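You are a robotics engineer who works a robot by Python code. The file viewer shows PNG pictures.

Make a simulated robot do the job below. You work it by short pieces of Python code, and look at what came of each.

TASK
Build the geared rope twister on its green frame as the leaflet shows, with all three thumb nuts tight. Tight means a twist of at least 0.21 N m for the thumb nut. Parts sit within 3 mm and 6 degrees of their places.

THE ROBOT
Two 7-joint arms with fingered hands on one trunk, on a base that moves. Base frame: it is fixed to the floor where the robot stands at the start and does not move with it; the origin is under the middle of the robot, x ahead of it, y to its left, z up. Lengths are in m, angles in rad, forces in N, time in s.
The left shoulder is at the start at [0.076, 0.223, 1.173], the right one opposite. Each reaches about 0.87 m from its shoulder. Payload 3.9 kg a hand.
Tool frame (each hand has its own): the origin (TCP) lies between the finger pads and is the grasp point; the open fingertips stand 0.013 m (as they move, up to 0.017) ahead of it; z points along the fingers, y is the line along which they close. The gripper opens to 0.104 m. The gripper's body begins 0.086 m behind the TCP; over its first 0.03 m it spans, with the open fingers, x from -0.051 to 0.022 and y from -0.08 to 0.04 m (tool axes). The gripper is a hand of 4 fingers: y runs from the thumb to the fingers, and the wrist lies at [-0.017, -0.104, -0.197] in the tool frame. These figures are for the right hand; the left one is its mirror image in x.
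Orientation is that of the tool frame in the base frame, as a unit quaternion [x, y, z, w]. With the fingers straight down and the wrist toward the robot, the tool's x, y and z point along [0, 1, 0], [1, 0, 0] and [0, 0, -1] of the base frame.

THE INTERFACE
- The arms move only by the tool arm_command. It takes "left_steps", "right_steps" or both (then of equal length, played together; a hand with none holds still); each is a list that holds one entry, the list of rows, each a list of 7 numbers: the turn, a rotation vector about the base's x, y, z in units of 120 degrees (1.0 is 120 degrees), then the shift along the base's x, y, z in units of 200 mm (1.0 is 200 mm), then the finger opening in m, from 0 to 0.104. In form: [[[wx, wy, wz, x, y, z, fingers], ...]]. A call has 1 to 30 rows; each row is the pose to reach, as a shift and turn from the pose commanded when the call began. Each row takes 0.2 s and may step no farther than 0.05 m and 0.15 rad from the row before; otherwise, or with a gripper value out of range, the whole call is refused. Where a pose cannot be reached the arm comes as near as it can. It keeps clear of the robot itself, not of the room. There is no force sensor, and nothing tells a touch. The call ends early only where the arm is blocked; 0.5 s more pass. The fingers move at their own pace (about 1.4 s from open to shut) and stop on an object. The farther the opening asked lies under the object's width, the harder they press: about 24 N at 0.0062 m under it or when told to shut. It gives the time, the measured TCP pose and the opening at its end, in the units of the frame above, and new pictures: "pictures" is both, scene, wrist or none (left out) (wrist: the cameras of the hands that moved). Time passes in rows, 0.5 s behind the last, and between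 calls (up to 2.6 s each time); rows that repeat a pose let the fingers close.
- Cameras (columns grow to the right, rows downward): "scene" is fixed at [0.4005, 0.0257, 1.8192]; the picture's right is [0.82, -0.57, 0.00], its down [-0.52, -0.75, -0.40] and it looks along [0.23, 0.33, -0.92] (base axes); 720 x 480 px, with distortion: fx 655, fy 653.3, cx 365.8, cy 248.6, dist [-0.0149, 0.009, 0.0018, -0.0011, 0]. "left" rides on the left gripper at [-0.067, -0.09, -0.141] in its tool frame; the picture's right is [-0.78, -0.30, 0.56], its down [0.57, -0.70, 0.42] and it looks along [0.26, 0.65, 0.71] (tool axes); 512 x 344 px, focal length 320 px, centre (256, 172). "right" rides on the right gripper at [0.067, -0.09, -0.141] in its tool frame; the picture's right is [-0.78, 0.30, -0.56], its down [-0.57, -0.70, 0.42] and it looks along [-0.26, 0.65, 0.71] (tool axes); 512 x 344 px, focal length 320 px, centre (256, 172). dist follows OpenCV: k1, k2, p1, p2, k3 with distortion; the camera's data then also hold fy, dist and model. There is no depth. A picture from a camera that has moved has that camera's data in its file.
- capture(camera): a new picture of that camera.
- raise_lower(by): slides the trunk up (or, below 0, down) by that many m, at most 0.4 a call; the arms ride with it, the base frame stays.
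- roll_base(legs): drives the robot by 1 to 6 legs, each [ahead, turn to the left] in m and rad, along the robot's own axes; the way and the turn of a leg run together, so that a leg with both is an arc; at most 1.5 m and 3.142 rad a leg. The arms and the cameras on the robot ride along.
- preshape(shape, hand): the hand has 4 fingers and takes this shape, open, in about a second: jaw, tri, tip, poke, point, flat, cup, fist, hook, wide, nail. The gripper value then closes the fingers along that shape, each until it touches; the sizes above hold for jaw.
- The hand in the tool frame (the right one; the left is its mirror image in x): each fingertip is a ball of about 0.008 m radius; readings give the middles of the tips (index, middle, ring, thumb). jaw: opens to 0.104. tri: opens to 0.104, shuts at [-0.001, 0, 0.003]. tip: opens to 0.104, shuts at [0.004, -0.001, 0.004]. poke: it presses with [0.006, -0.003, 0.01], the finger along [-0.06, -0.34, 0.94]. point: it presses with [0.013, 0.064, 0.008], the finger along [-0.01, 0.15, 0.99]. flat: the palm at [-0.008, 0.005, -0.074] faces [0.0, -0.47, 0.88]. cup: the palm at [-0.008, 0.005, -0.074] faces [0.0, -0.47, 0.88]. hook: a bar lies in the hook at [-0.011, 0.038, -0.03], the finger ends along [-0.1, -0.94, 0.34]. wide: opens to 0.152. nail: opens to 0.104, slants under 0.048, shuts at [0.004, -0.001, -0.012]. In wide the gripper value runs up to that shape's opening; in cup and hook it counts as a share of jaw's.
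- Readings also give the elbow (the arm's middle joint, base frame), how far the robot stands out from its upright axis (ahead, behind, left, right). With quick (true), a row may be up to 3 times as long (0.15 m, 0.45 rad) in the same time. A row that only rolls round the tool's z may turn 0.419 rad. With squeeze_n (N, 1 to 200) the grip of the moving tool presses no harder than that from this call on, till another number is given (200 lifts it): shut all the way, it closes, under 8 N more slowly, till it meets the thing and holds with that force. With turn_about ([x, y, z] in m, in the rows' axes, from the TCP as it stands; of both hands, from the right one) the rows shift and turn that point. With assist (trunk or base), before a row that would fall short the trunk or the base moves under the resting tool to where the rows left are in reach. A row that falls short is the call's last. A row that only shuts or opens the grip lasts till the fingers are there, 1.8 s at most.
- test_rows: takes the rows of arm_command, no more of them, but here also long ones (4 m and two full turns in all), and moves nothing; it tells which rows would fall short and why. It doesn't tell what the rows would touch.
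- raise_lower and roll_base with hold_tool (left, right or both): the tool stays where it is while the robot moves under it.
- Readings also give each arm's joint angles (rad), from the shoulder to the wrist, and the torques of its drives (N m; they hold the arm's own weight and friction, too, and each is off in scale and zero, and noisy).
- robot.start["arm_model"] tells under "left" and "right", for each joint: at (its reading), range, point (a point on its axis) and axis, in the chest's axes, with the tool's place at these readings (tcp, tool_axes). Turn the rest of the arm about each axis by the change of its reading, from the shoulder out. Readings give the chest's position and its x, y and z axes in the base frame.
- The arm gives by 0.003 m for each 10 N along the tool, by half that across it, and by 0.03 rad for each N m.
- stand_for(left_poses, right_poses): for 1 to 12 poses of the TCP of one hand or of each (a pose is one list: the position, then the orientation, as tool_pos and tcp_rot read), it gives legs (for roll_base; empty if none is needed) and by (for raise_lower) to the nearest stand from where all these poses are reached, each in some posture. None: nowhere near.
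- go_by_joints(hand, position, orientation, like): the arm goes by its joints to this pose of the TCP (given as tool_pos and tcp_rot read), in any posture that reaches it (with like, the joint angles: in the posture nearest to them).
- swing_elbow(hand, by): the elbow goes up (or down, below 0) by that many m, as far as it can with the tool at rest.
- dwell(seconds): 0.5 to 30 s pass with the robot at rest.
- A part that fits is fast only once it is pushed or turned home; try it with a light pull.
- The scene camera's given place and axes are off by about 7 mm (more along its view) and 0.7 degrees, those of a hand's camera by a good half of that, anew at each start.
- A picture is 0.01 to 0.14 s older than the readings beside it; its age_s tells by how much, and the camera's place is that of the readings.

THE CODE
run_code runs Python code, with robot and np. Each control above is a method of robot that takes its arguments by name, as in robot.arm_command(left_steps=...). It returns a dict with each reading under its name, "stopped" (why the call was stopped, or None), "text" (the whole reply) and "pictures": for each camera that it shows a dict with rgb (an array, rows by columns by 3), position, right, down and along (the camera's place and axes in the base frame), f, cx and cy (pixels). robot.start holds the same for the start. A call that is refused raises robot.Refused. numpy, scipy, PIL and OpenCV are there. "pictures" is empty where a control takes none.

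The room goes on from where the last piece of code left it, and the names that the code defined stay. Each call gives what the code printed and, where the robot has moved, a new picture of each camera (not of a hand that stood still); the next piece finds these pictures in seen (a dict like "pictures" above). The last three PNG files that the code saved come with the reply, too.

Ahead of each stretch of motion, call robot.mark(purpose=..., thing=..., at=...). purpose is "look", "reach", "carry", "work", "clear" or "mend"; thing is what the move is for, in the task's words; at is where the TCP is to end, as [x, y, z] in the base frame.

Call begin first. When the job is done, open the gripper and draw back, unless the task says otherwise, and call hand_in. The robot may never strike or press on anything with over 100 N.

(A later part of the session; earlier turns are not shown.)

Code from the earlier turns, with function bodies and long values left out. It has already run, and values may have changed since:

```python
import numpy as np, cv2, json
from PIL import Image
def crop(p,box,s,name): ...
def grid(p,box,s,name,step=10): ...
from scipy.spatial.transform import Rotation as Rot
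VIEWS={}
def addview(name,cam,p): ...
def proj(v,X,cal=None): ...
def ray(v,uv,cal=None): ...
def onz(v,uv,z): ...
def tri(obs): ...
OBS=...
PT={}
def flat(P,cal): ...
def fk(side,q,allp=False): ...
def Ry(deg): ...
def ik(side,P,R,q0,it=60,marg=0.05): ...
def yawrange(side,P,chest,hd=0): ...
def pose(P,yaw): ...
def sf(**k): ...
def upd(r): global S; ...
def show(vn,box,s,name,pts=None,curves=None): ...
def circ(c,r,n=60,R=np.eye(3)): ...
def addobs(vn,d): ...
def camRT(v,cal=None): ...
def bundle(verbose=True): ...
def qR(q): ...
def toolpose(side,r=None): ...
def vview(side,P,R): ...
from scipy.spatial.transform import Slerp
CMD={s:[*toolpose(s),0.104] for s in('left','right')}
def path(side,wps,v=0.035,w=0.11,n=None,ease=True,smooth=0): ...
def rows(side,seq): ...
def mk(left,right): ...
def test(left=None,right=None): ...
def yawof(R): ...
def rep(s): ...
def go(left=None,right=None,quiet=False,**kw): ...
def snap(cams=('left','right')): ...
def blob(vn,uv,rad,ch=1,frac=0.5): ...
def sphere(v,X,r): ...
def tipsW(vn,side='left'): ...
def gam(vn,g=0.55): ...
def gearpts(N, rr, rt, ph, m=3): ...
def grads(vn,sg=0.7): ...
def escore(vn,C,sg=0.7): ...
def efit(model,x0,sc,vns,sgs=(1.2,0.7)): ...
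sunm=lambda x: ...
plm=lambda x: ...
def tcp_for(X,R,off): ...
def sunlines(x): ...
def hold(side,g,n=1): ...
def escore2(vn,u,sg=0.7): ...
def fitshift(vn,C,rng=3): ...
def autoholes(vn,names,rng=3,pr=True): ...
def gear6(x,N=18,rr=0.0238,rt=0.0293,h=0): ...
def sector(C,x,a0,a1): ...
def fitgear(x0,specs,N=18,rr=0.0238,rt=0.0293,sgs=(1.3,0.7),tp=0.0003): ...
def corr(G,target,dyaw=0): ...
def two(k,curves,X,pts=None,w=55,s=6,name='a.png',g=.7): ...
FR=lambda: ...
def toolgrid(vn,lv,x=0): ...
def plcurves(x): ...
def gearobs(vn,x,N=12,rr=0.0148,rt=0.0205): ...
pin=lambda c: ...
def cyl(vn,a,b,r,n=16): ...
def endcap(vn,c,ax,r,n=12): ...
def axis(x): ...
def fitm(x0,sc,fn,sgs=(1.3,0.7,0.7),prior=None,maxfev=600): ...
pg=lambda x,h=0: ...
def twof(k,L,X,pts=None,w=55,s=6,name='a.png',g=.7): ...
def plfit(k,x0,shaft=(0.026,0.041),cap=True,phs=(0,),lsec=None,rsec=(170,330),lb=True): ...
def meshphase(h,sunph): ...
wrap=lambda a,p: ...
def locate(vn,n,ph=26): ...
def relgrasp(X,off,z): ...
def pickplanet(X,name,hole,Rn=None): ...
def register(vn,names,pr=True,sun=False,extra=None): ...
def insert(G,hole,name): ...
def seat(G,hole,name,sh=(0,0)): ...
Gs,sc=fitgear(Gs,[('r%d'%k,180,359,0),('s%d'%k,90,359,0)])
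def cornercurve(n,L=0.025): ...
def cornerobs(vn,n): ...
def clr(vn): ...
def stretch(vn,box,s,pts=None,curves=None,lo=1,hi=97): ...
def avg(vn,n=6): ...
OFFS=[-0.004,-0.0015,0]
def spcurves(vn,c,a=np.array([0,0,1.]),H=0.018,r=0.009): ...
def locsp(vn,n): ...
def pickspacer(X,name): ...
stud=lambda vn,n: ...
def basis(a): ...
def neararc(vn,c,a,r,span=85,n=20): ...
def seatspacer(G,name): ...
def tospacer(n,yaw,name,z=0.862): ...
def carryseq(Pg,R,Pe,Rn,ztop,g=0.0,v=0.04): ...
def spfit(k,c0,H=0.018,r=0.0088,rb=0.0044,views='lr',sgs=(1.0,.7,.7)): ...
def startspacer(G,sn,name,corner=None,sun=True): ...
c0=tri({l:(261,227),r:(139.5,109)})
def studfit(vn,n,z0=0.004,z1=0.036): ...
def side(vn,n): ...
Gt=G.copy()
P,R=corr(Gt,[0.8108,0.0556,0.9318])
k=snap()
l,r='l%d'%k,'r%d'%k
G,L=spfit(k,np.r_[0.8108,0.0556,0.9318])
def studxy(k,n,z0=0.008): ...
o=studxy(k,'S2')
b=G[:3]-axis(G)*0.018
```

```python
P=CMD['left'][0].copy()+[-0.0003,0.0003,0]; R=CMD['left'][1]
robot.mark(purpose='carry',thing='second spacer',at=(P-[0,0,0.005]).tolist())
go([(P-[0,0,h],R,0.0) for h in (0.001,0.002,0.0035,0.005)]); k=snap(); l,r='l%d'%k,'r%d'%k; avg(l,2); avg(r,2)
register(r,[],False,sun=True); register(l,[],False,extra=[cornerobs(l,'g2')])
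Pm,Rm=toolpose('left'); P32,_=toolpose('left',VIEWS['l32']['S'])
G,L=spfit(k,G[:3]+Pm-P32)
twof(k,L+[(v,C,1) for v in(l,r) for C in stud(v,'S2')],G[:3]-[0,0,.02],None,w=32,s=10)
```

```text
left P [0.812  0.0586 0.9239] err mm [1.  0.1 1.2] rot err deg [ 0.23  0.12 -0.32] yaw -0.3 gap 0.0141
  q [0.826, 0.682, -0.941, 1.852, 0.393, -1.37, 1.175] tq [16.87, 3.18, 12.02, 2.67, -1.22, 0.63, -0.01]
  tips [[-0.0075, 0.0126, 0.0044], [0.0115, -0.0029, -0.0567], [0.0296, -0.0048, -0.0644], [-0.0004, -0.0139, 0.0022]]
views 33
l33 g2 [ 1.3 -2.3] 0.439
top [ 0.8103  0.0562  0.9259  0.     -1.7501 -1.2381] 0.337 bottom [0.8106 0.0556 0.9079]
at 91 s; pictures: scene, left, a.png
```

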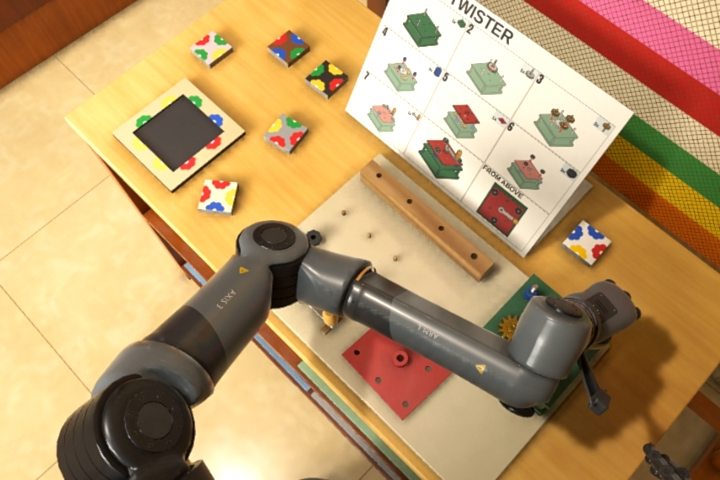

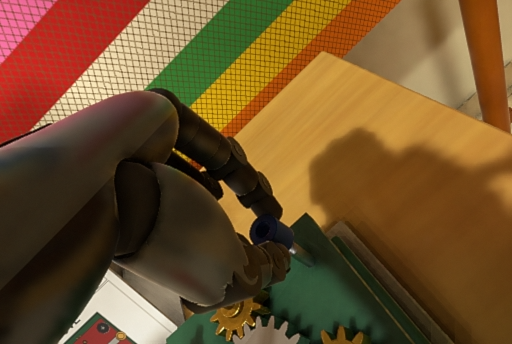

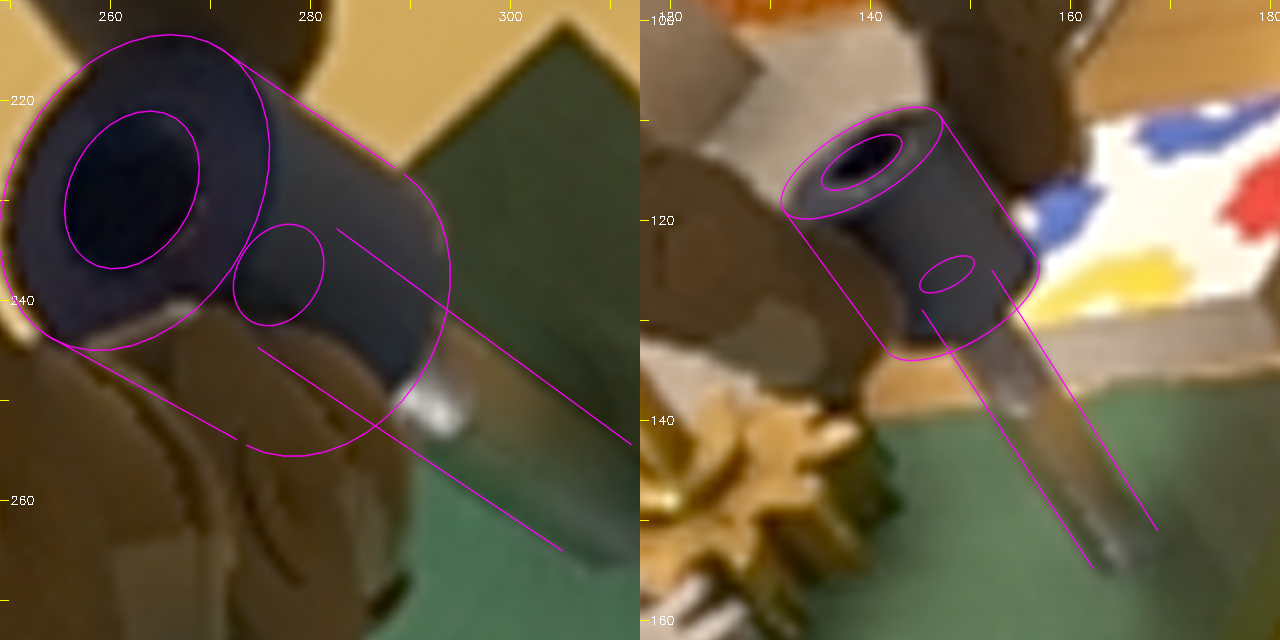

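```python
P,R=corr(G,[0.8107,0.0556,G[2]]); dz=G[2]-0.8915
robot.mark(purpose='carry',thing='second spacer',at=(P-[0,0,dz]).tolist())
go([(P-[0,0,dz*f],R,0.0) for f in (0.1,0.28,0.5,0.72,0.9,1)])
robot.mark(purpose='clear',thing='second spacer',at=(P+[0,0,0.03]).tolist())
go(hold('left',0.028),quiet=True)
PT['S2'][:2]=[0.8108,0.0557]
def route(n,yaw,z=0.862,off=OFFS,g=0.032,g0=0.028,rise=0.06):
    P0_=CMD['left'][0].copy(); R=CMD['left'][1]
    Rn=Ry(yaw); Ph=tcp_for([*PT[n][:2],z],Rn,off); u=(Ph-P0_)*[1,1,0]; u/=np.linalg.norm(u)
    mid=P0_+u*0.12+[0,0,rise+0.025]
    return Ph,path('left',[(P0_+[0,0,rise],R,g0),(P0_+u*0.03+[0,0,rise+0.02],None,g),(mid,Slerp([0,1],Rot.from_matrix([R,Rn]))(0.2).as_matrix(),g),(Ph-u*0.04+[0,0,0.075],Rn,g),(Ph+[0,0,0.03],Rn,g),(Ph,Rn,g)],v=0.04,smooth=1)
Ph,seq=route('sp1',-60); print(len(seq)); test(seq);
```

```text
left P [0.8113 0.0577 0.8888] err mm [-0.1 -0.3  0.4] rot err deg [ 0.17 -0.06 -0.16] yaw -0.3 gap 0.0143
  q [0.815, 0.665, -0.998, 1.796, 0.361, -1.333, 1.189] tq [17.17, 2.79, 11.51, 2.64, -0.99, 0.28, -0.08]
  tips [[-0.0075, 0.0126, 0.0044], [0.0115, -0.0029, -0.0567], [0.0296, -0.0048, -0.0644], [-0.0005, -0.0141, 0.003]]
17
every row is in reach
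left fingertips at the last pose, as now bent (base frame): [[0.533, 0.399, 0.858], [0.538, 0.43, 0.909], [0.553, 0.443, 0.917], [0.518, 0.443, 0.859]]
at 94 s; pictures: scene, left
```

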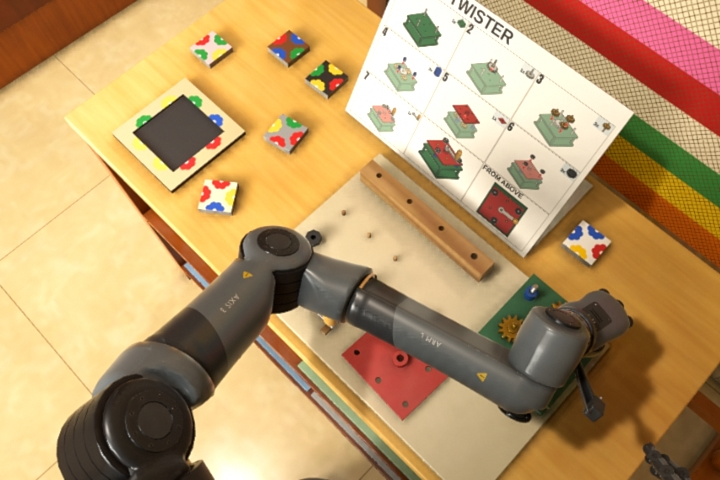

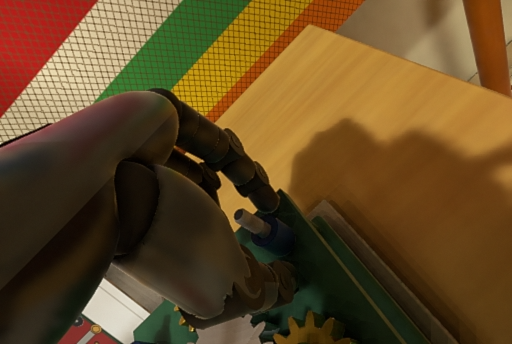

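```python
robot.mark(purpose='reach',thing='third spacer',at=Ph.tolist())
go(seq); k=snap(('left','right','scene')); l='l%d'%k; X=locsp(l,'sp1')
a=show(gam(l,.7),(230,180,350,300),6,None,None,spcurves(l,X)); b=show(gam('r%d'%k,.7),(30,110,180,230),6,None); Image.fromarray(np.hstack([a,b])).save('a.png')
```

```text
left P [0.5316 0.4208 0.8617] err mm [ 1.4 -0.6 -0.3] rot err deg [ 0.06 -0.22 -0.34] yaw -60.3 gap 0.0318
  q [-0.688, 1.143, 0.524, 2.135, 1.794, -1.21, -1.019] tq [2.23, 9.72, 11.94, 2.05, -0.23, 0.51, -0.02]
  tips [[-0.0094, 0.0236, 0.003], [0.0109, -0.0041, -0.0458], [0.0301, -0.0068, -0.0538], [0.0001, -0.025, 0.0026]]
views 34
sp1 [0.5254 0.4232 0.8284] [-0.5411  2.5528  0.    ] 0.3226806020694618
at 98 s; pictures: scene, left, a.png
```

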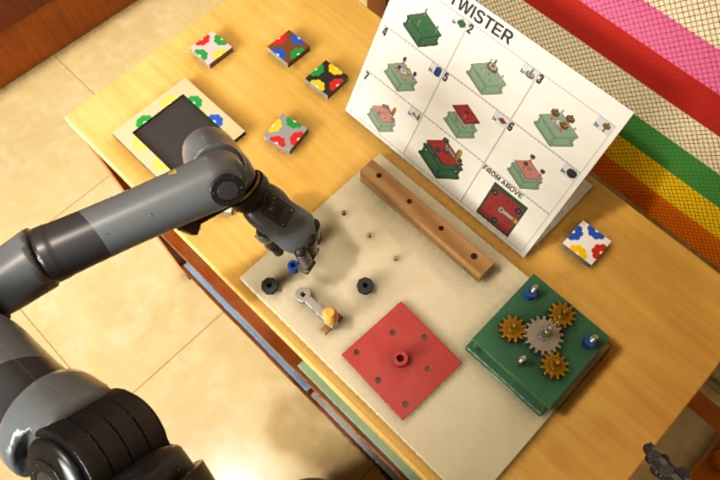

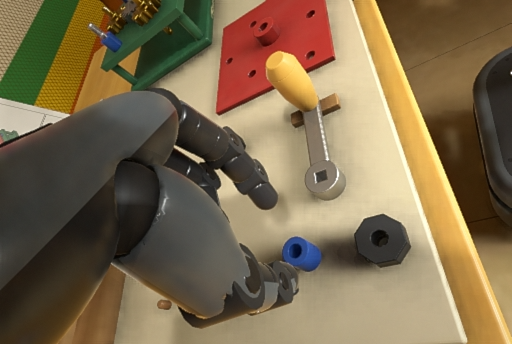

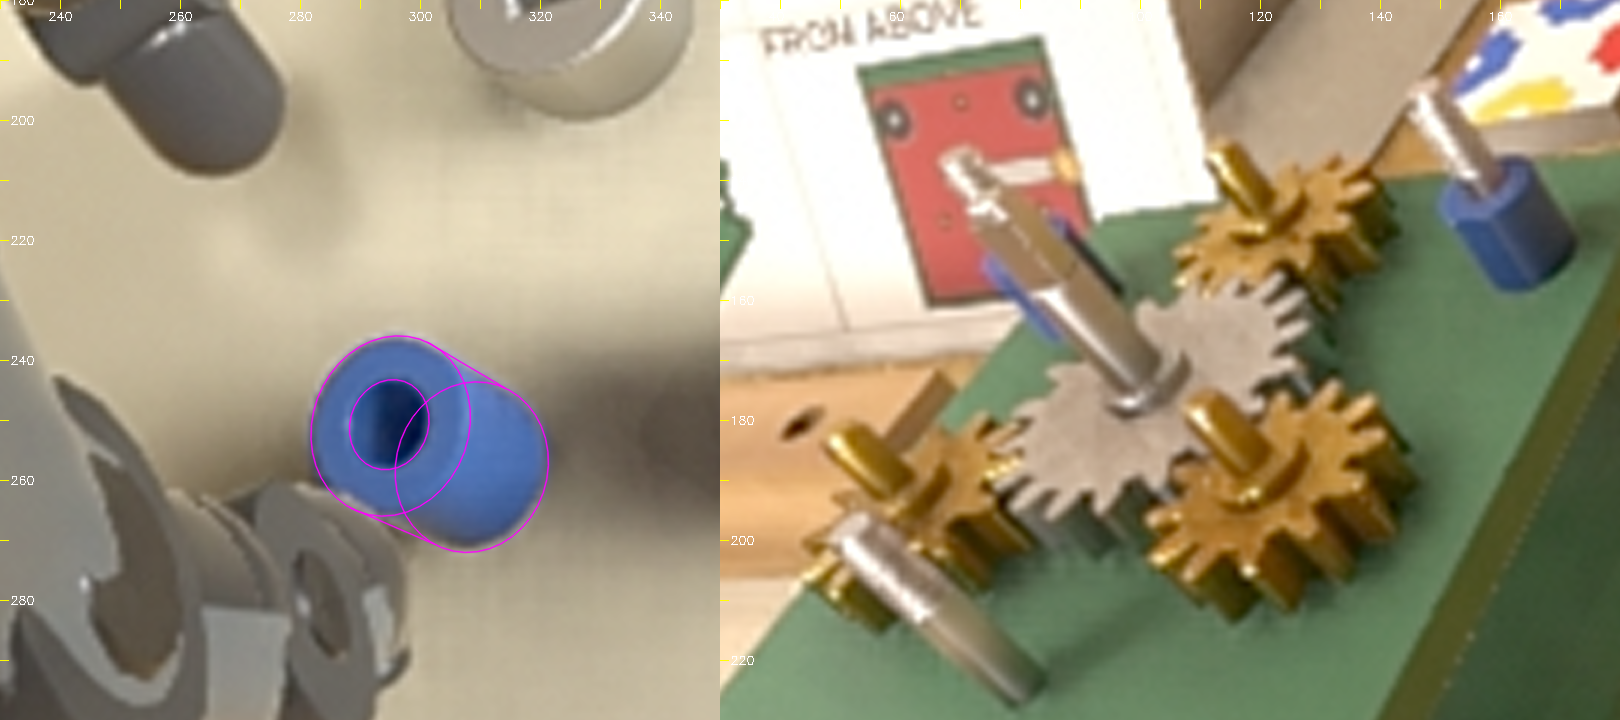

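```python
Pg,R=pickspacer(X,'third spacer')
Rn=R; Pe=tcp_for([*PT['S3'][:2],0.932],Rn,[-0.004,-0.002,0])
robot.mark(purpose='carry',thing='third spacer',at=Pe.tolist())
seq=carryseq(Pg,R,Pe,Rn,0.955)
go(seq); k=snap(); l,r='l%d'%k,'r%d'%k; avg(l,2); avg(r,2)
c=np.r_[PT['S3'][:2],0.934]
twof(k,[(v,C,1) for v in(l,r) for C in spcurves(v,c)+stud(v,'S3')],c-[0,0,.015],None,w=45,s=7)
```

```text
left P [0.5276 0.4241 0.8264] err mm [-0.7 -0.4 -0.4] rot err deg [ 0.06 -0.22 -0.2 ] yaw -60.2 gap 0.0117
  q [-0.66, 1.124, 0.422, 2.086, 1.751, -1.162, -1.073] tq [3.0, 10.41, 11.54, 2.04, -0.15, 0.45, -0.03]
  tips [[-0.0078, 0.012, 0.004], [0.0106, -0.0042, -0.0498], [0.0297, -0.0068, -0.0577], [0.0013, -0.0155, 0.0021]]
left P [0.7136 0.0903 0.9327] err mm [0.5 0.2 0.7] rot err deg [ 0.14 -0.08 -0.34] yaw -60.3 gap 0.0096
  q [0.702, 1.018, -0.717, 2.101, 1.253, -1.107, -0.003] tq [14.35, 6.68, 12.92, 2.1, -0.74, 1.09, -0.03]
  tips [[-0.0082, 0.0105, 0.004], [0.0112, -0.0028, -0.0574], [0.0307, -0.0048, -0.0636], [0.0003, -0.0133, 0.0021]]
views 35
at 105 s; pictures: scene, left, a.png
```

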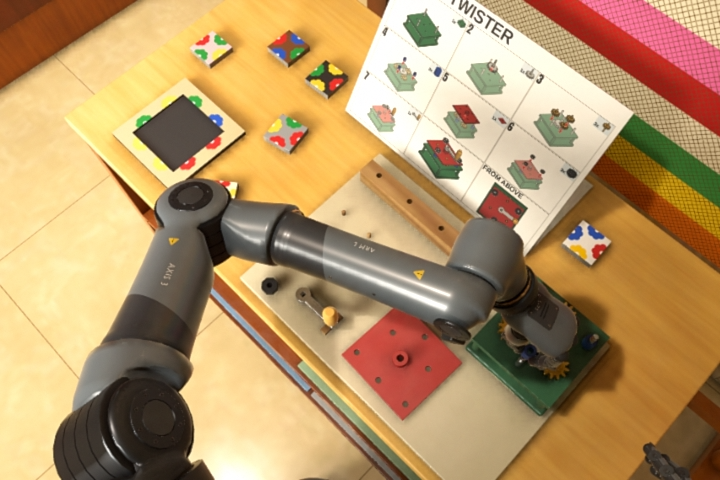

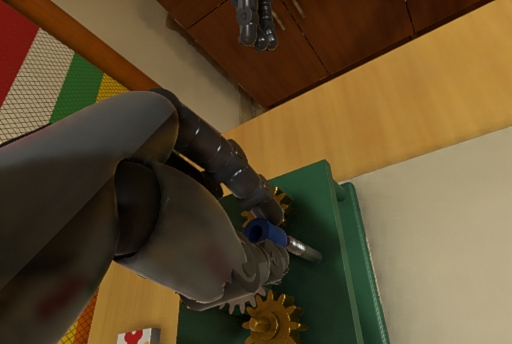

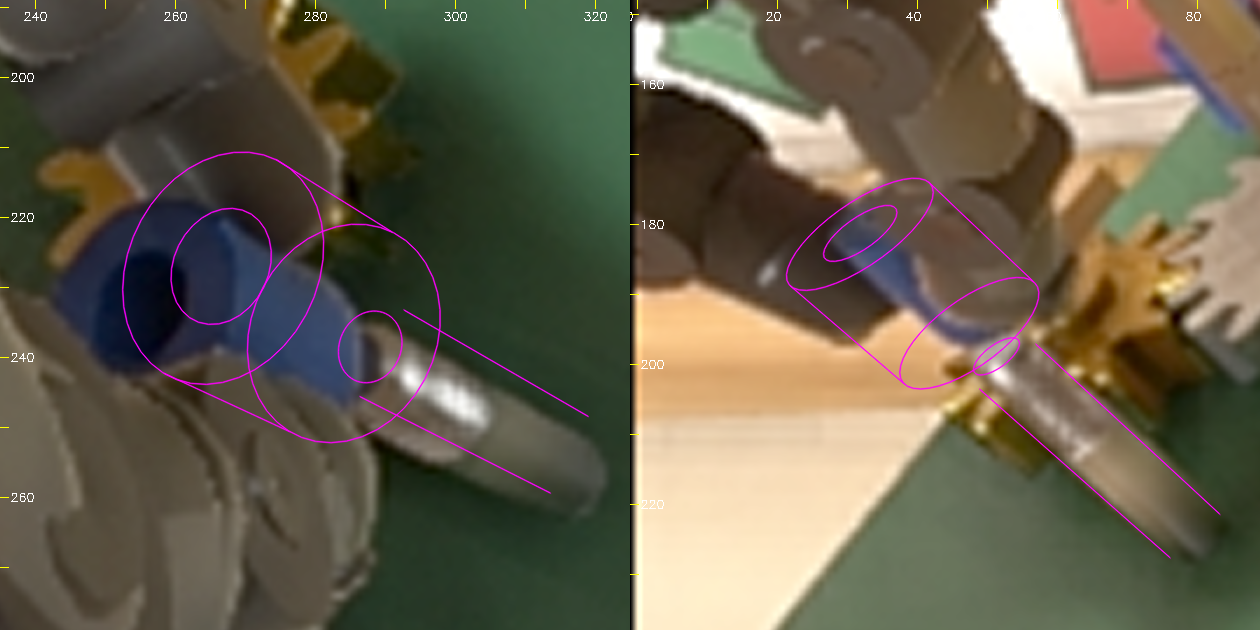

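```python
def studobs(vn,n,z0=0.004,rng=5):
    base=np.r_[PT[n][:2],0.8722]; a,b=cyl(vn,base,PT[n]-[0,0,z0],0.0039,14); arc=neararc(vn,base,np.array([0,0,1.]),0.0039,85,10)
    if np.linalg.norm(arc[0]-a[0])>np.linalg.norm(arc[0]-b[0]): a,b=b,a
    d,sc=fitshift(vn,np.r_[a[::-1],arc,b],rng); c=np.r_[PT[n][:2],0.89]; print(vn,n,np.round(d,1),round(sc,3)); return c,proj(VIEWS[vn],c)+d
clr(l);clr(r)
register(l,[],extra=[cornerobs(l,'g3'),studobs(l,'S3')]); register(r,[],sun=True,extra=[studobs(r,'S3')])
Image.fromarray(np.hstack([stretch(l,(235,205,330,275),8,None,stud(l,'S3')),stretch(r,(20,165,90,235),8,None,stud(r,'S3'))])).save('a.png')
for z in (0.932,0.934,0.936,0.938): print(z,onz(VIEWS[l],(255.3,233.6),z))
```

```text
l35 g3 [2.5 0.9] 0.345
l35 S3 [-0.7  3.6] 0.355
l35 d [ 0.4 -0.2 -0.5  0.1 -0.8  0.5] res [[-2.5, 0.3], [0.6, -1.9]]
r35 S3 [-5.3 -5.4] 0.368
r35 sun [ 0.6 -0. ] 0.384
r35 d [-0.2  0.2 -0.7  0.1  0.2  0. ] res [[-0.8, -0.4], [5.0, 5.0]]
0.932 [0.7168 0.0916 0.932 ]
0.934 [0.7153 0.0922 0.934 ]
0.936 [0.7138 0.0928 0.936 ]
0.938 [0.7123 0.0935 0.938 ]
at 105 s; pictures: a.png
```

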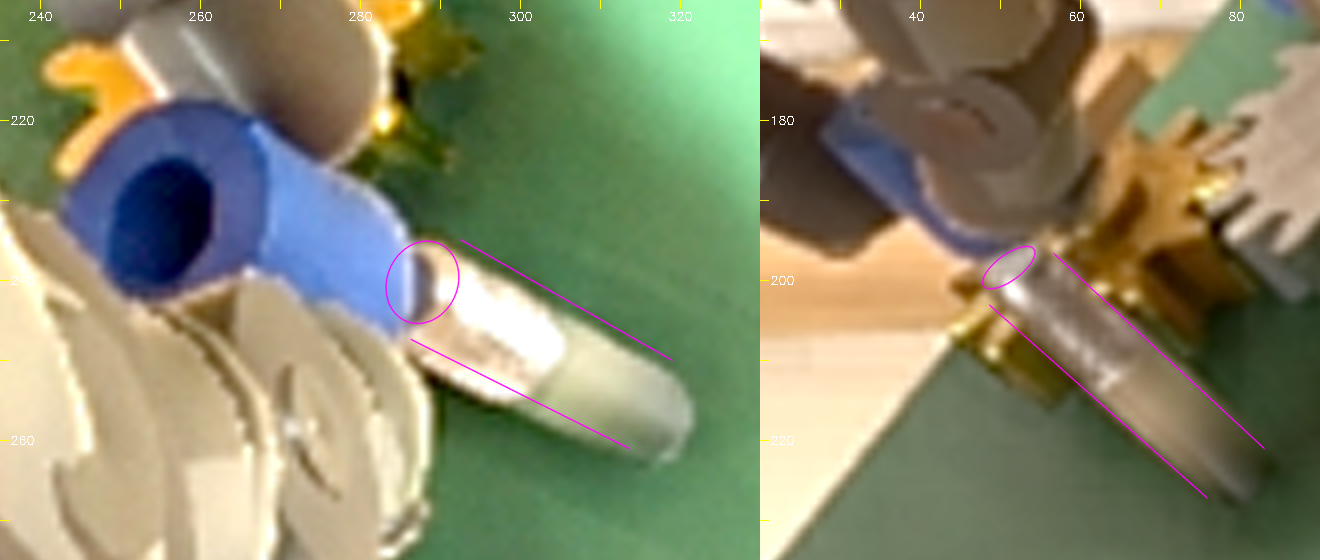

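```python
clr('l35'); clr('l34')
outline=np.array([PT[n] for n in('g1','g2','g3','g4','g1')])
show(gam('l35',.7),(230,150,400,344),6,'a.png',{n:PT[n] for n in('g3','S3')},[outline,pg(np.r_[PT['hB'][:2],0.8853,3,0,0])]+stud('l35','S3')+[circ(np.r_[PT['S3'][:2],0.8722],0.0039)]);
show(gam('l34',.8),(205,0,425,280),4.6,'b.png',{n:PT[n] for n in PT if n[:2] in('rc','rh','bo','ck','kn','n1','sp','g1','g2','g3','g4')});
```

```text
at 105 s; pictures: a.png, b.png
```

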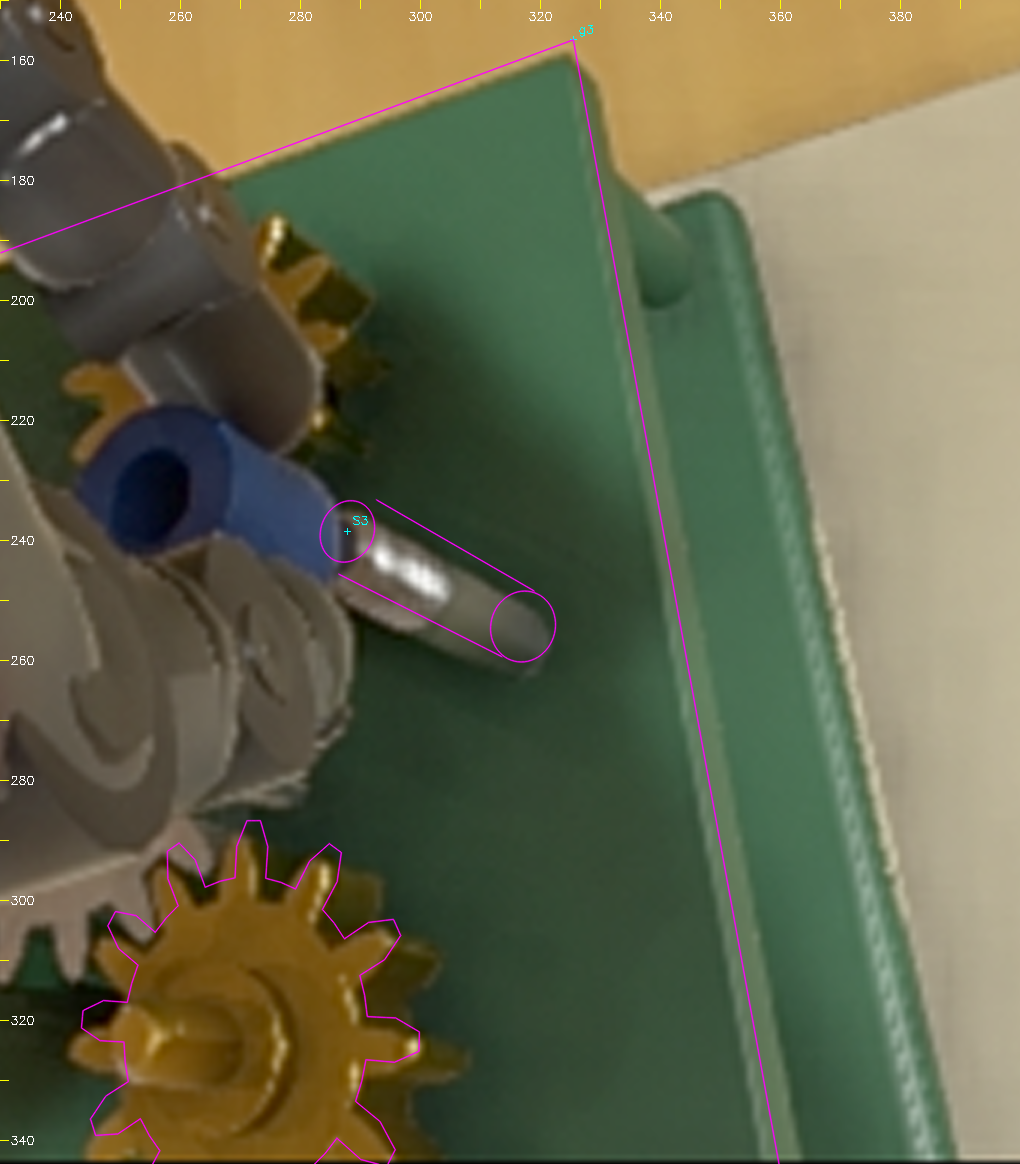

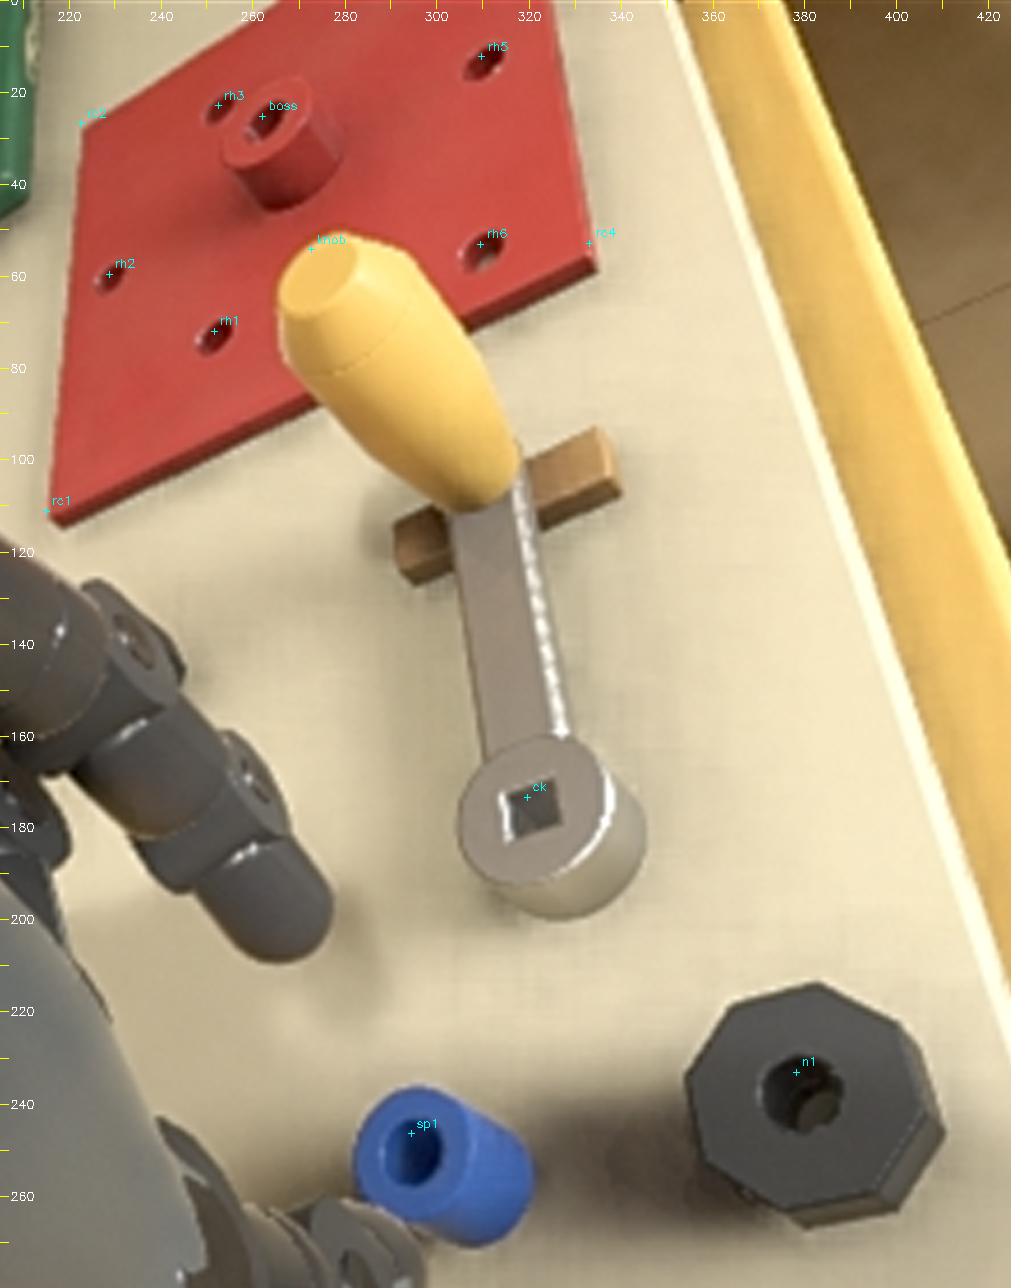

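```python
addobs('l34',dict(rc1=(215.9,112.4),rc2=(222.8,27.8),rc4=(333.8,54.5),rh1=(251.4,73.2),rh2=(229,60.2),rh5=(310,13.3),rh6=(309.8,54.5),boss=(262.5,26.5),knob=(274.6,60.5),ck=(320.1,176.2),n1=(379.3,237.6),sp1=(294.7,250.8)))
OBS['knob'].pop('s0')
addobs('l35',dict(g3=(325.0,158.8),S3=(286.8,241.3)))
addobs('l11',dict(hA=(328.4,262.0),hC=(444.9,227.4))); addobs('l16',dict(hB=(326.4,266.6),hC=(418.8,196.0))); addobs('l21',dict(hC=(329.9,266.2)))
addobs('l26',dict(sp3=tuple(proj(VIEWS['l26'],[0.7493,0.2106,0.8284])))); addobs('l29',dict(sp2=tuple(proj(VIEWS['l29'],[0.6597,0.4001,0.8284]))))
for vn in ['l11','l16','l17','l27','r11','r27','s20','s34']:
    clr(vn) if vn[0]!='s' else None
    d,sc=fitshift(vn,gear6(Gs),4); addobs(vn,dict(sun=tuple(proj(VIEWS[vn],Gs[:3])+d))); print(vn,np.round(d,1),round(sc,2))
PT['sun']=Gs[:3].copy(); PT['pB']=np.r_[PT['hB'][:2],0.8853]
for vn in ['l35','l27','l26','s34','s20']:
    if vn[0]!='s': clr(vn)
    u0=proj(VIEWS[vn],PT['pB']); b=max([fitshift(vn,pg(np.r_[PT['pB'],p,0,0]),4)+(p,) for p in (-2,0,2,4)],key=lambda a:a[1]); print(vn,b); addobs(vn,dict(pB=tuple(u0+b[0])))
old={n:PT[n].copy() for n in PT}
bundle(False)
for n in ['hO','hA','hB','hC','S1','S2','S3','sun','pB','boss','n1','n2','n3','ck','knob','sp1','g3']: print(n,PT[n],np.round((PT[n]-old[n])*1000,1),{vn:np.round(proj(VIEWS[vn],PT[n])-uv,1).tolist() for vn,uv in OBS[n].items() if abs(proj(VIEWS[vn],PT[n])-uv).max()>.5})
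```

```text
l11 [-2.3 -0.2] 0.42
l16 [ 0.9 -1.9] 0.41
l17 [ 1.8 -1.6] 0.38
l27 [ 2.3 -0.1] 0.44
r11 [-0.3  0.7] 0.41
r27 [-0.5  0.9] 0.36
s20 [-0.1  0. ] 0.39
s34 [-0.2 -0. ] 0.39
l35 (array([-1.1646,  2.4129]), np.float64(0.23932055364747268), 4)
l27 (array([1.6, 0.6]), np.float64(0.18138667109546447), 4)
l26 (array([ 0.7011, -1.1356]), np.float64(0.30248992352289217), 4)
s34 (array([-0.4251,  0.2607]), np.float64(0.3182435619259437), 4)
s20 (array([-0.3939,  0.3005]), np.float64(0.3195275908744692), 4)
{'scene': array([-0.0099, -0.0098, -0.0102,  0.0063, -0.0041,  0.0153]), 'left': array([-0.0057, -0.0085,  0.0021, -0.0023,  0.0006,  0.0046]), 'right': array([ 0.0048,  0.001 , -0.008 ,  0.0019, -0.0056, -0.0053])} cost 129.70458883287455
{'r0': [-1.5, -0.8, -0.7, -0.1, 0.3, -0.4], 'r1': [-0.6, -0.6, -0.0, -0.3, 0.4, -0.2], 'r2': [0.5, 0.6, -0.6, 0.1, -0.3, 0.3], 'l2': [-0.3, -1.3, 0.9, -0.3, 0.3, -0.2], 'l3': [-0.2, 0.0, 0.2, -0.0, 0.1, 0.4], 'r5': [0.5, 0.7, 0.2, 0.2, -0.2, 0.1], 'l11': [-0.7, 1.1, -0.4, 0.6, 0.3, -0.1], 'l0': [1.4, 0.7, -0.5, -0.0, -0.5, -0.1], 'l5': [0.2, 0.5, 0.4, -0.2, -0.0, -0.2], 'l8': [0.6, -0.8, 0.2, -0.2, -0.1, 0.0], 'l6': [-0.6, 0.6, 0.1, 0.2, 0.2, -0.4], 'l7': [0.4, 0.7, 0.1, 0.4, -0.1, 0.1], 'l16': [-0.4, -0.3, 0.4, -0.0, 0.3, 0.4], 'l21': [-0.3, 0.6, -0.1, 0.3, 0.1, -0.1], 'l1': [-0.2, -0.8, 0.3, -0.3, 0.0, -0.0], 'l35': [0.3, -0.0, -0.6, 0.1, -0.2, -0.1], 'l34': [-0.1, -0.8, -0.1, -0.2, -0.3, 0.2], 'l29': [-0.0, -0.2, 0.0, -0.1, 0.0, 0.0], 'l26': [-0.2, 0.9, -0.6, 0.4, -0.1, 0.0], 'l17': [-0.6, -1.0, 0.2, -0.5, 0.3, 0.1], 'l27': [0.4, -0.5, -0.5, -0.2, -0.3, 0.2], 'r11': [0.6, 0.0, 0.3, -0.0, -0.2, 0.0], 'r27': [0.8, 0.2, 0.4, 0.1, -0.3, 0.0]}
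hO [0.7635 0.1008 0.8723] [2.3 0.3 0. ] {}
hA [0.8077 0.1096 0.8723] [ 2.4  0.3 -0. ] {}
hB [0.7338 0.1344 0.8722] [2.2 0.3 0. ] {'l16': [0.1, -0.6]}
hC [0.7492 0.0582 0.8723] [2.2 0.1 0.1] {'l16': [-0.6, 0.3]}
S1 [0.792  0.1615 0.9113] [2.3 0.4 0. ] {}
S2 [0.8137 0.0562 0.9112] [2.9 0.5 0.1] {}
S3 [0.7108 0.0901 0.9114] [2.2 0.3 0. ] {'r0': [0.3, 0.5], 'r1': [-1.0, 0.6]}
sun [0.7635 0.101  0.8861] [1.9 0.1 0.5] {}
pB [0.7333 0.1343 0.886 ] [1.6 0.2 0.7] {}
boss [0.5828 0.1999 0.8298] [ 2.   0.3 -0.1] {}
n1 [0.4793 0.4144 0.8244] [ 1.8  0.8 -0.6] {}
n2 [0.582  0.4459 0.8245] [ 2.1  0.8 -0.6] {}
n3 [0.6057 0.3285 0.8245] [ 2.1  0.5 -0.5] {}
ck [0.5158 0.3719 0.8237] [ 1.9  0.6 -0.2] {}
knob [0.529  0.3073 0.8721] [ 3.   0.1 -3.8] {}
sp1 [0.5279 0.4217 0.8281] [ 1.9  1.  -0.3] {}
g3 [0.7078 0.0165 0.8719] [ 2.2  0.2 -0.1] {'r2': [-0.1, -0.7]}
at 105 s; pictures: none, as the robot has not moved
```

```python
FA=np.radians(11.27); ex=np.array([np.cos(FA),np.sin(FA),0]); ey=np.array([-np.sin(FA),np.cos(FA),0])
def frameset():
    for n,(a,b) in dict(S1=(.0399,.0539),S2=(.0399,-.0539),S3=(-.0539,0)).items(): PT[n]=np.r_[(PT['hO']+ex*a+ey*b)[:2],0.9114]
frameset(); Gs[:2]=PT['sun'][:2]; Gs[2]=0.8858
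register(r,[],sun=True); print(studfit(l,'S3',.006),studfit(r,'S3',.006))
def arcs(vn,c,a,rr,a0,a1,n=20):
    _,t=camRT(VIEWS[vn]); d=t-c; d-=a*(d@a); d/=np.linalg.norm(d); s=np.cross(a,d); th=np.radians(np.linspace(a0,a1,n))[:,None]
    return c+rr*(np.cos(th)*d+np.sin(th)*s)
def fn(z):
    a=axis(np.r_[z[:3],0,z[3:5]]); c=z[:3]; b=c-a*0.018
    return [(l,arcs(l,c,a,.0088,-20,190,30),2),(l,arcs(l,c,a,.0044,-40,250,30),1.5),(l,arcs(l,b,a,.0088,-15,85),1.2),(l,np.array([arcs(l,c+(b-c)*f,a,.0088,87,88,2)[0] for f in np.linspace(0,1,8)]),.6),
            (r,arcs(r,b,a,.0088,-85,0),1),(r,np.array([arcs(r,c+(b-c)*f,a,.0088,-87,-88,2)[0] for f in np.linspace(0.1,1,8)]),.8)]
out=[fitm(np.r_[onz(VIEWS[l],(255.3,233.6),z),0,0],[.0007,.0007,.0007,2,2],fn,sgs=(1,.7,.7),prior=lambda z:5e-5*(z[3]**2+z[4]**2)) for z in (0.932,0.934,0.936)]
for z,s in out: print(z,s)
z=max(out,key=lambda a:a[1])[0]; G=np.r_[z[:3],0,z[3:]]; print('bottom',G[:3]-axis(G)*.018,PT['S3']); Pm,Rm=toolpose('left'); print('in tool',Rm.T@(G[:3]-Pm))
twof(35,fn(z)+[(v,C,1) for v in(l,r) for C in stud(v,'S3')],G[:3]-[0,0,.02],None,w=36,s=9)
```

```text
r35 sun [ 0.8 -0.4] 0.384
r35 d [-0.5 -1.  -0.2 -0.2  0.2 -0.1] res [[-0.1, 0.1]]
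(array([ 0.424 ,  0.9057, -0.    ]), np.float64(0.00038671875)) (array([-0.9611,  0.2763,  0.    ]), np.float64(-0.00010156250000000001))
[ 0.7172  0.0914  0.934  -0.0825  1.5455] 0.34660023159481446
[ 0.7172  0.0914  0.934  -0.0725  1.5551] 0.34659952915567727
[ 0.7172  0.0914  0.934  -0.0795  1.5449] 0.34660078722885024
bottom [0.7167 0.0913 0.916 ] [0.7106 0.0902 0.9114]
in tool [ 0.0037  0.0009 -0.0013]
at 105 s; pictures: a.png
```

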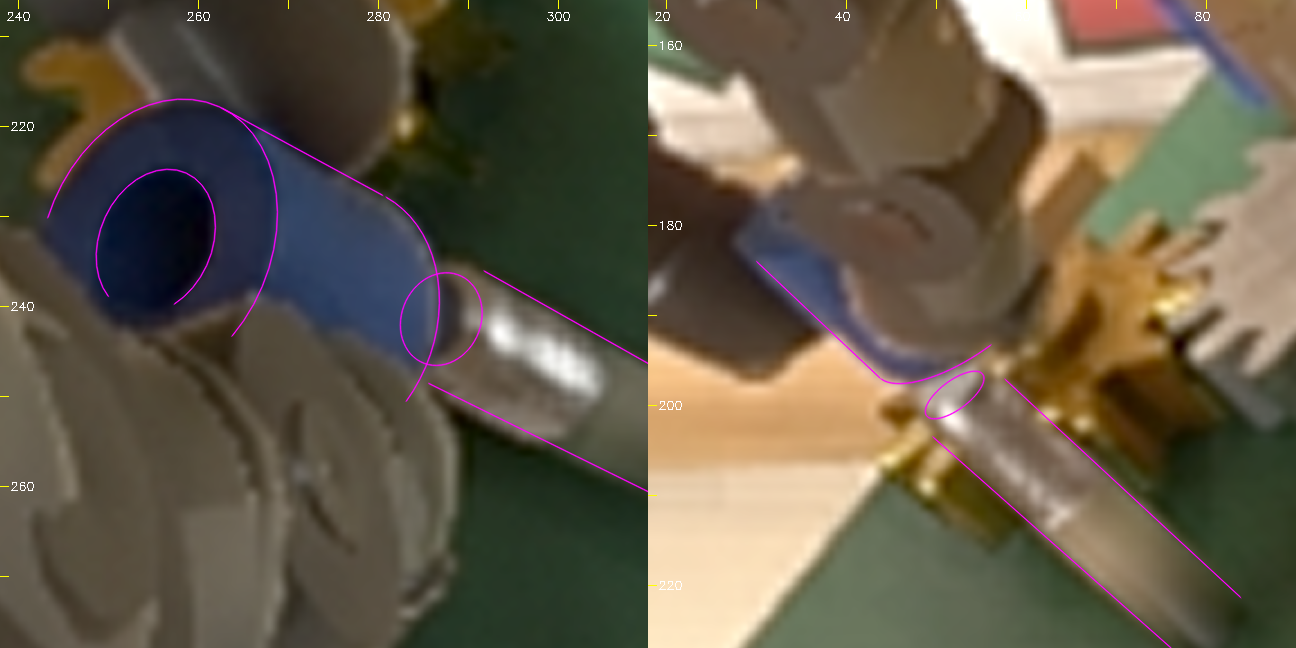

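```python
tg=np.r_[PT['S3'][:2]+[0.0002,0.0003],0.9312]
P,R=corr(G,tg)
robot.mark(purpose='carry',thing='third spacer',at=P.tolist())
go([(P+[0.001,0,0.002],R,0.0),(P,R,0.0)],squeeze_n=5); k=snap(); l,r='l%d'%k,'r%d'%k; avg(l,2); avg(r,2)
def g3obs(vn):
    d,sc=fitshift(vn,cornercurve('g3'),1); print('g3',d,sc); return PT['g3'],proj(VIEWS[vn],PT['g3'])+d
def pBobs(vn):
    u0=proj(VIEWS[vn],PT['pB']); d,sc=fitshift(vn,pg(np.r_[PT['pB'],4,0,0]),3); print('pB',d,sc); return PT['pB'],u0+d
register(r,[],False,sun=True); register(l,[],extra=[pBobs(l)])
def s3fit(c):
    out=[fitm(np.r_[c+dd,0,0],[.0007,.0007,.0007,2,2],fn,sgs=(1,.7,.7),prior=lambda z:5e-5*(z[3]**2+z[4]**2)) for dd in ([0,0,0],[0.002,0.001,0])]
    z,s=max(out,key=lambda a:a[1]); G=np.r_[z[:3],0,z[3:]]; b=G[:3]-axis(G)*.018; print(G,s,'bottom',b,PT['S3']); Pm,Rm=toolpose('left'); print('in tool',Rm.T@(G[:3]-Pm))
    o=[studfit(v,'S3',.008) for v in(l,r)]; print('spacer-stud lateral mm',[(np.round(s_,2),round(((b-PT['S3'])@s_-x)*1000,2)) for s_,x in o])
    twof(k,fn(z)+[(v,C,1) for v in(l,r) for C in stud(v,'S3')],G[:3]-[0,0,.02],None,w=36,s=9); return G
G=s3fit(tg)
```

```text
left P [0.7077 0.0892 0.9288] err mm [ 0.9 -0.1 -0.3] rot err deg [-0.05  0.13 -0.2 ] yaw -60.2 gap 0.0104
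  q [0.674, 1.031, -0.719, 2.14, 1.211, -1.086, 0.014] tq [14.15, 5.61, 12.33, 2.1, -0.68, 0.96, -0.04]
  tips [[-0.0077, 0.0122, 0.0044], [0.0112, -0.0028, -0.0574], [0.0307, -0.0048, -0.0636], [-0.0011, -0.0141, 0.0029]]
views 36
pB [ 2.1256 -1.1773] 0.23430700392851625
l36 d [-0.8 -0.8  0.3 -1.1  0.4 -0.2] res [[-0.1, 0.1]]
[0.7103 0.0906 0.9305 0.     0.789  1.1335] 0.3311432610870437 bottom [0.71   0.0909 0.9125] [0.7106 0.0902 0.9114]
in tool [ 0.003   0.0001 -0.0016]
spacer-stud lateral mm [(array([ 0.39,  0.92, -0.  ]), np.float64(0.16)), (array([-0.96,  0.28,  0.  ]), np.float64(0.85))]
at 106 s; pictures: scene, left, a.png
```

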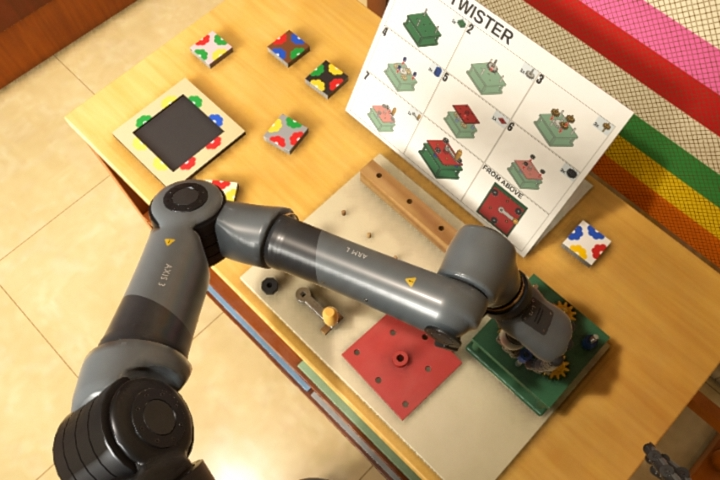

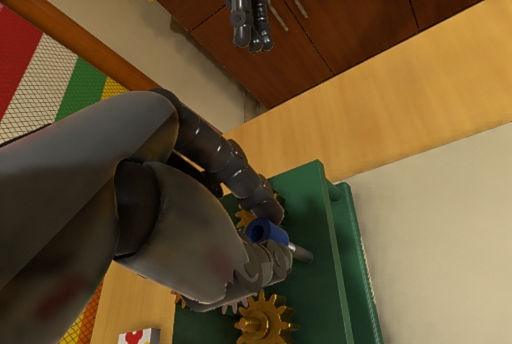

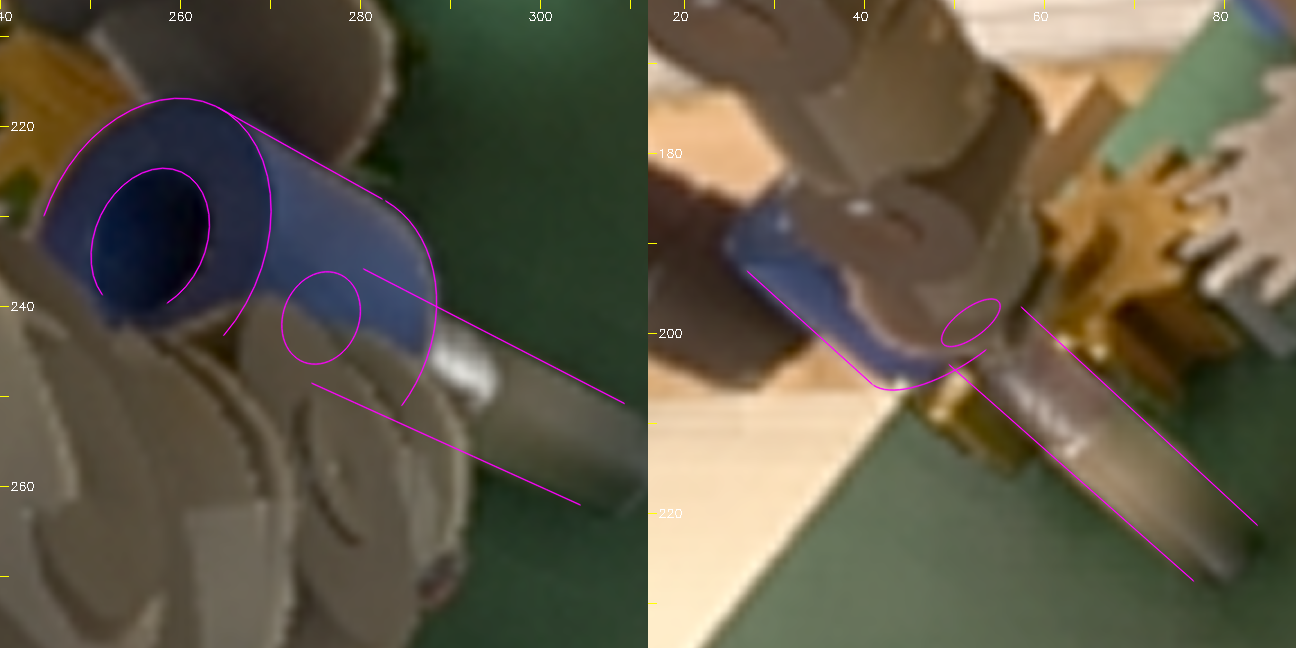

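```python
P=CMD['left'][0].copy()+[0.0008,-0.0004,0]; R=CMD['left'][1]
robot.mark(purpose='carry',thing='third spacer',at=(P-[0,0,0.005]).tolist())
go([(P-[0,0,h],R,0.0) for h in (0.0003,0.0012,0.0023,0.0036,0.005)]); k=snap(); l,r='l%d'%k,'r%d'%k; avg(l,2); avg(r,2)
register(r,[],False,sun=True); register(l,[],extra=[pBobs(l)])
G=s3fit(np.r_[PT['S3'][:2],0.926])
```

```text
left P [0.7095 0.0884 0.9226] err mm [ 1.9 -0.5 -1.5] rot err deg [-0.05  0.13 -0.2 ] yaw -60.2 gap 0.0104
  q [0.67, 1.023, -0.73, 2.131, 1.201, -1.079, 0.01] tq [14.18, 5.75, 12.39, 1.95, -0.75, 1.1, -0.06]
  tips [[-0.0081, 0.0118, 0.0037], [0.011, -0.0033, -0.0565], [0.0303, -0.0047, -0.0626], [-0.0011, -0.0141, 0.0029]]
views 37
pB [ 2.2466 -0.5671] 0.21308259862336357
l37 d [-0.4 -0.8  0.3 -1.1  0.2 -0.1] res [[-0.1, 0.0]]
[0.7113 0.0902 0.9253 0.     1.5431 0.56  ] 0.32000850137146725 bottom [0.7111 0.0907 0.9073] [0.7106 0.0902 0.9114]
in tool [ 0.0025 -0.0006 -0.0027]
spacer-stud lateral mm [(array([ 0.39,  0.92, -0.  ]), np.float64(0.37)), (array([-0.96,  0.28,  0.  ]), np.float64(-0.18))]
at 108 s; pictures: scene, left, a.png
```

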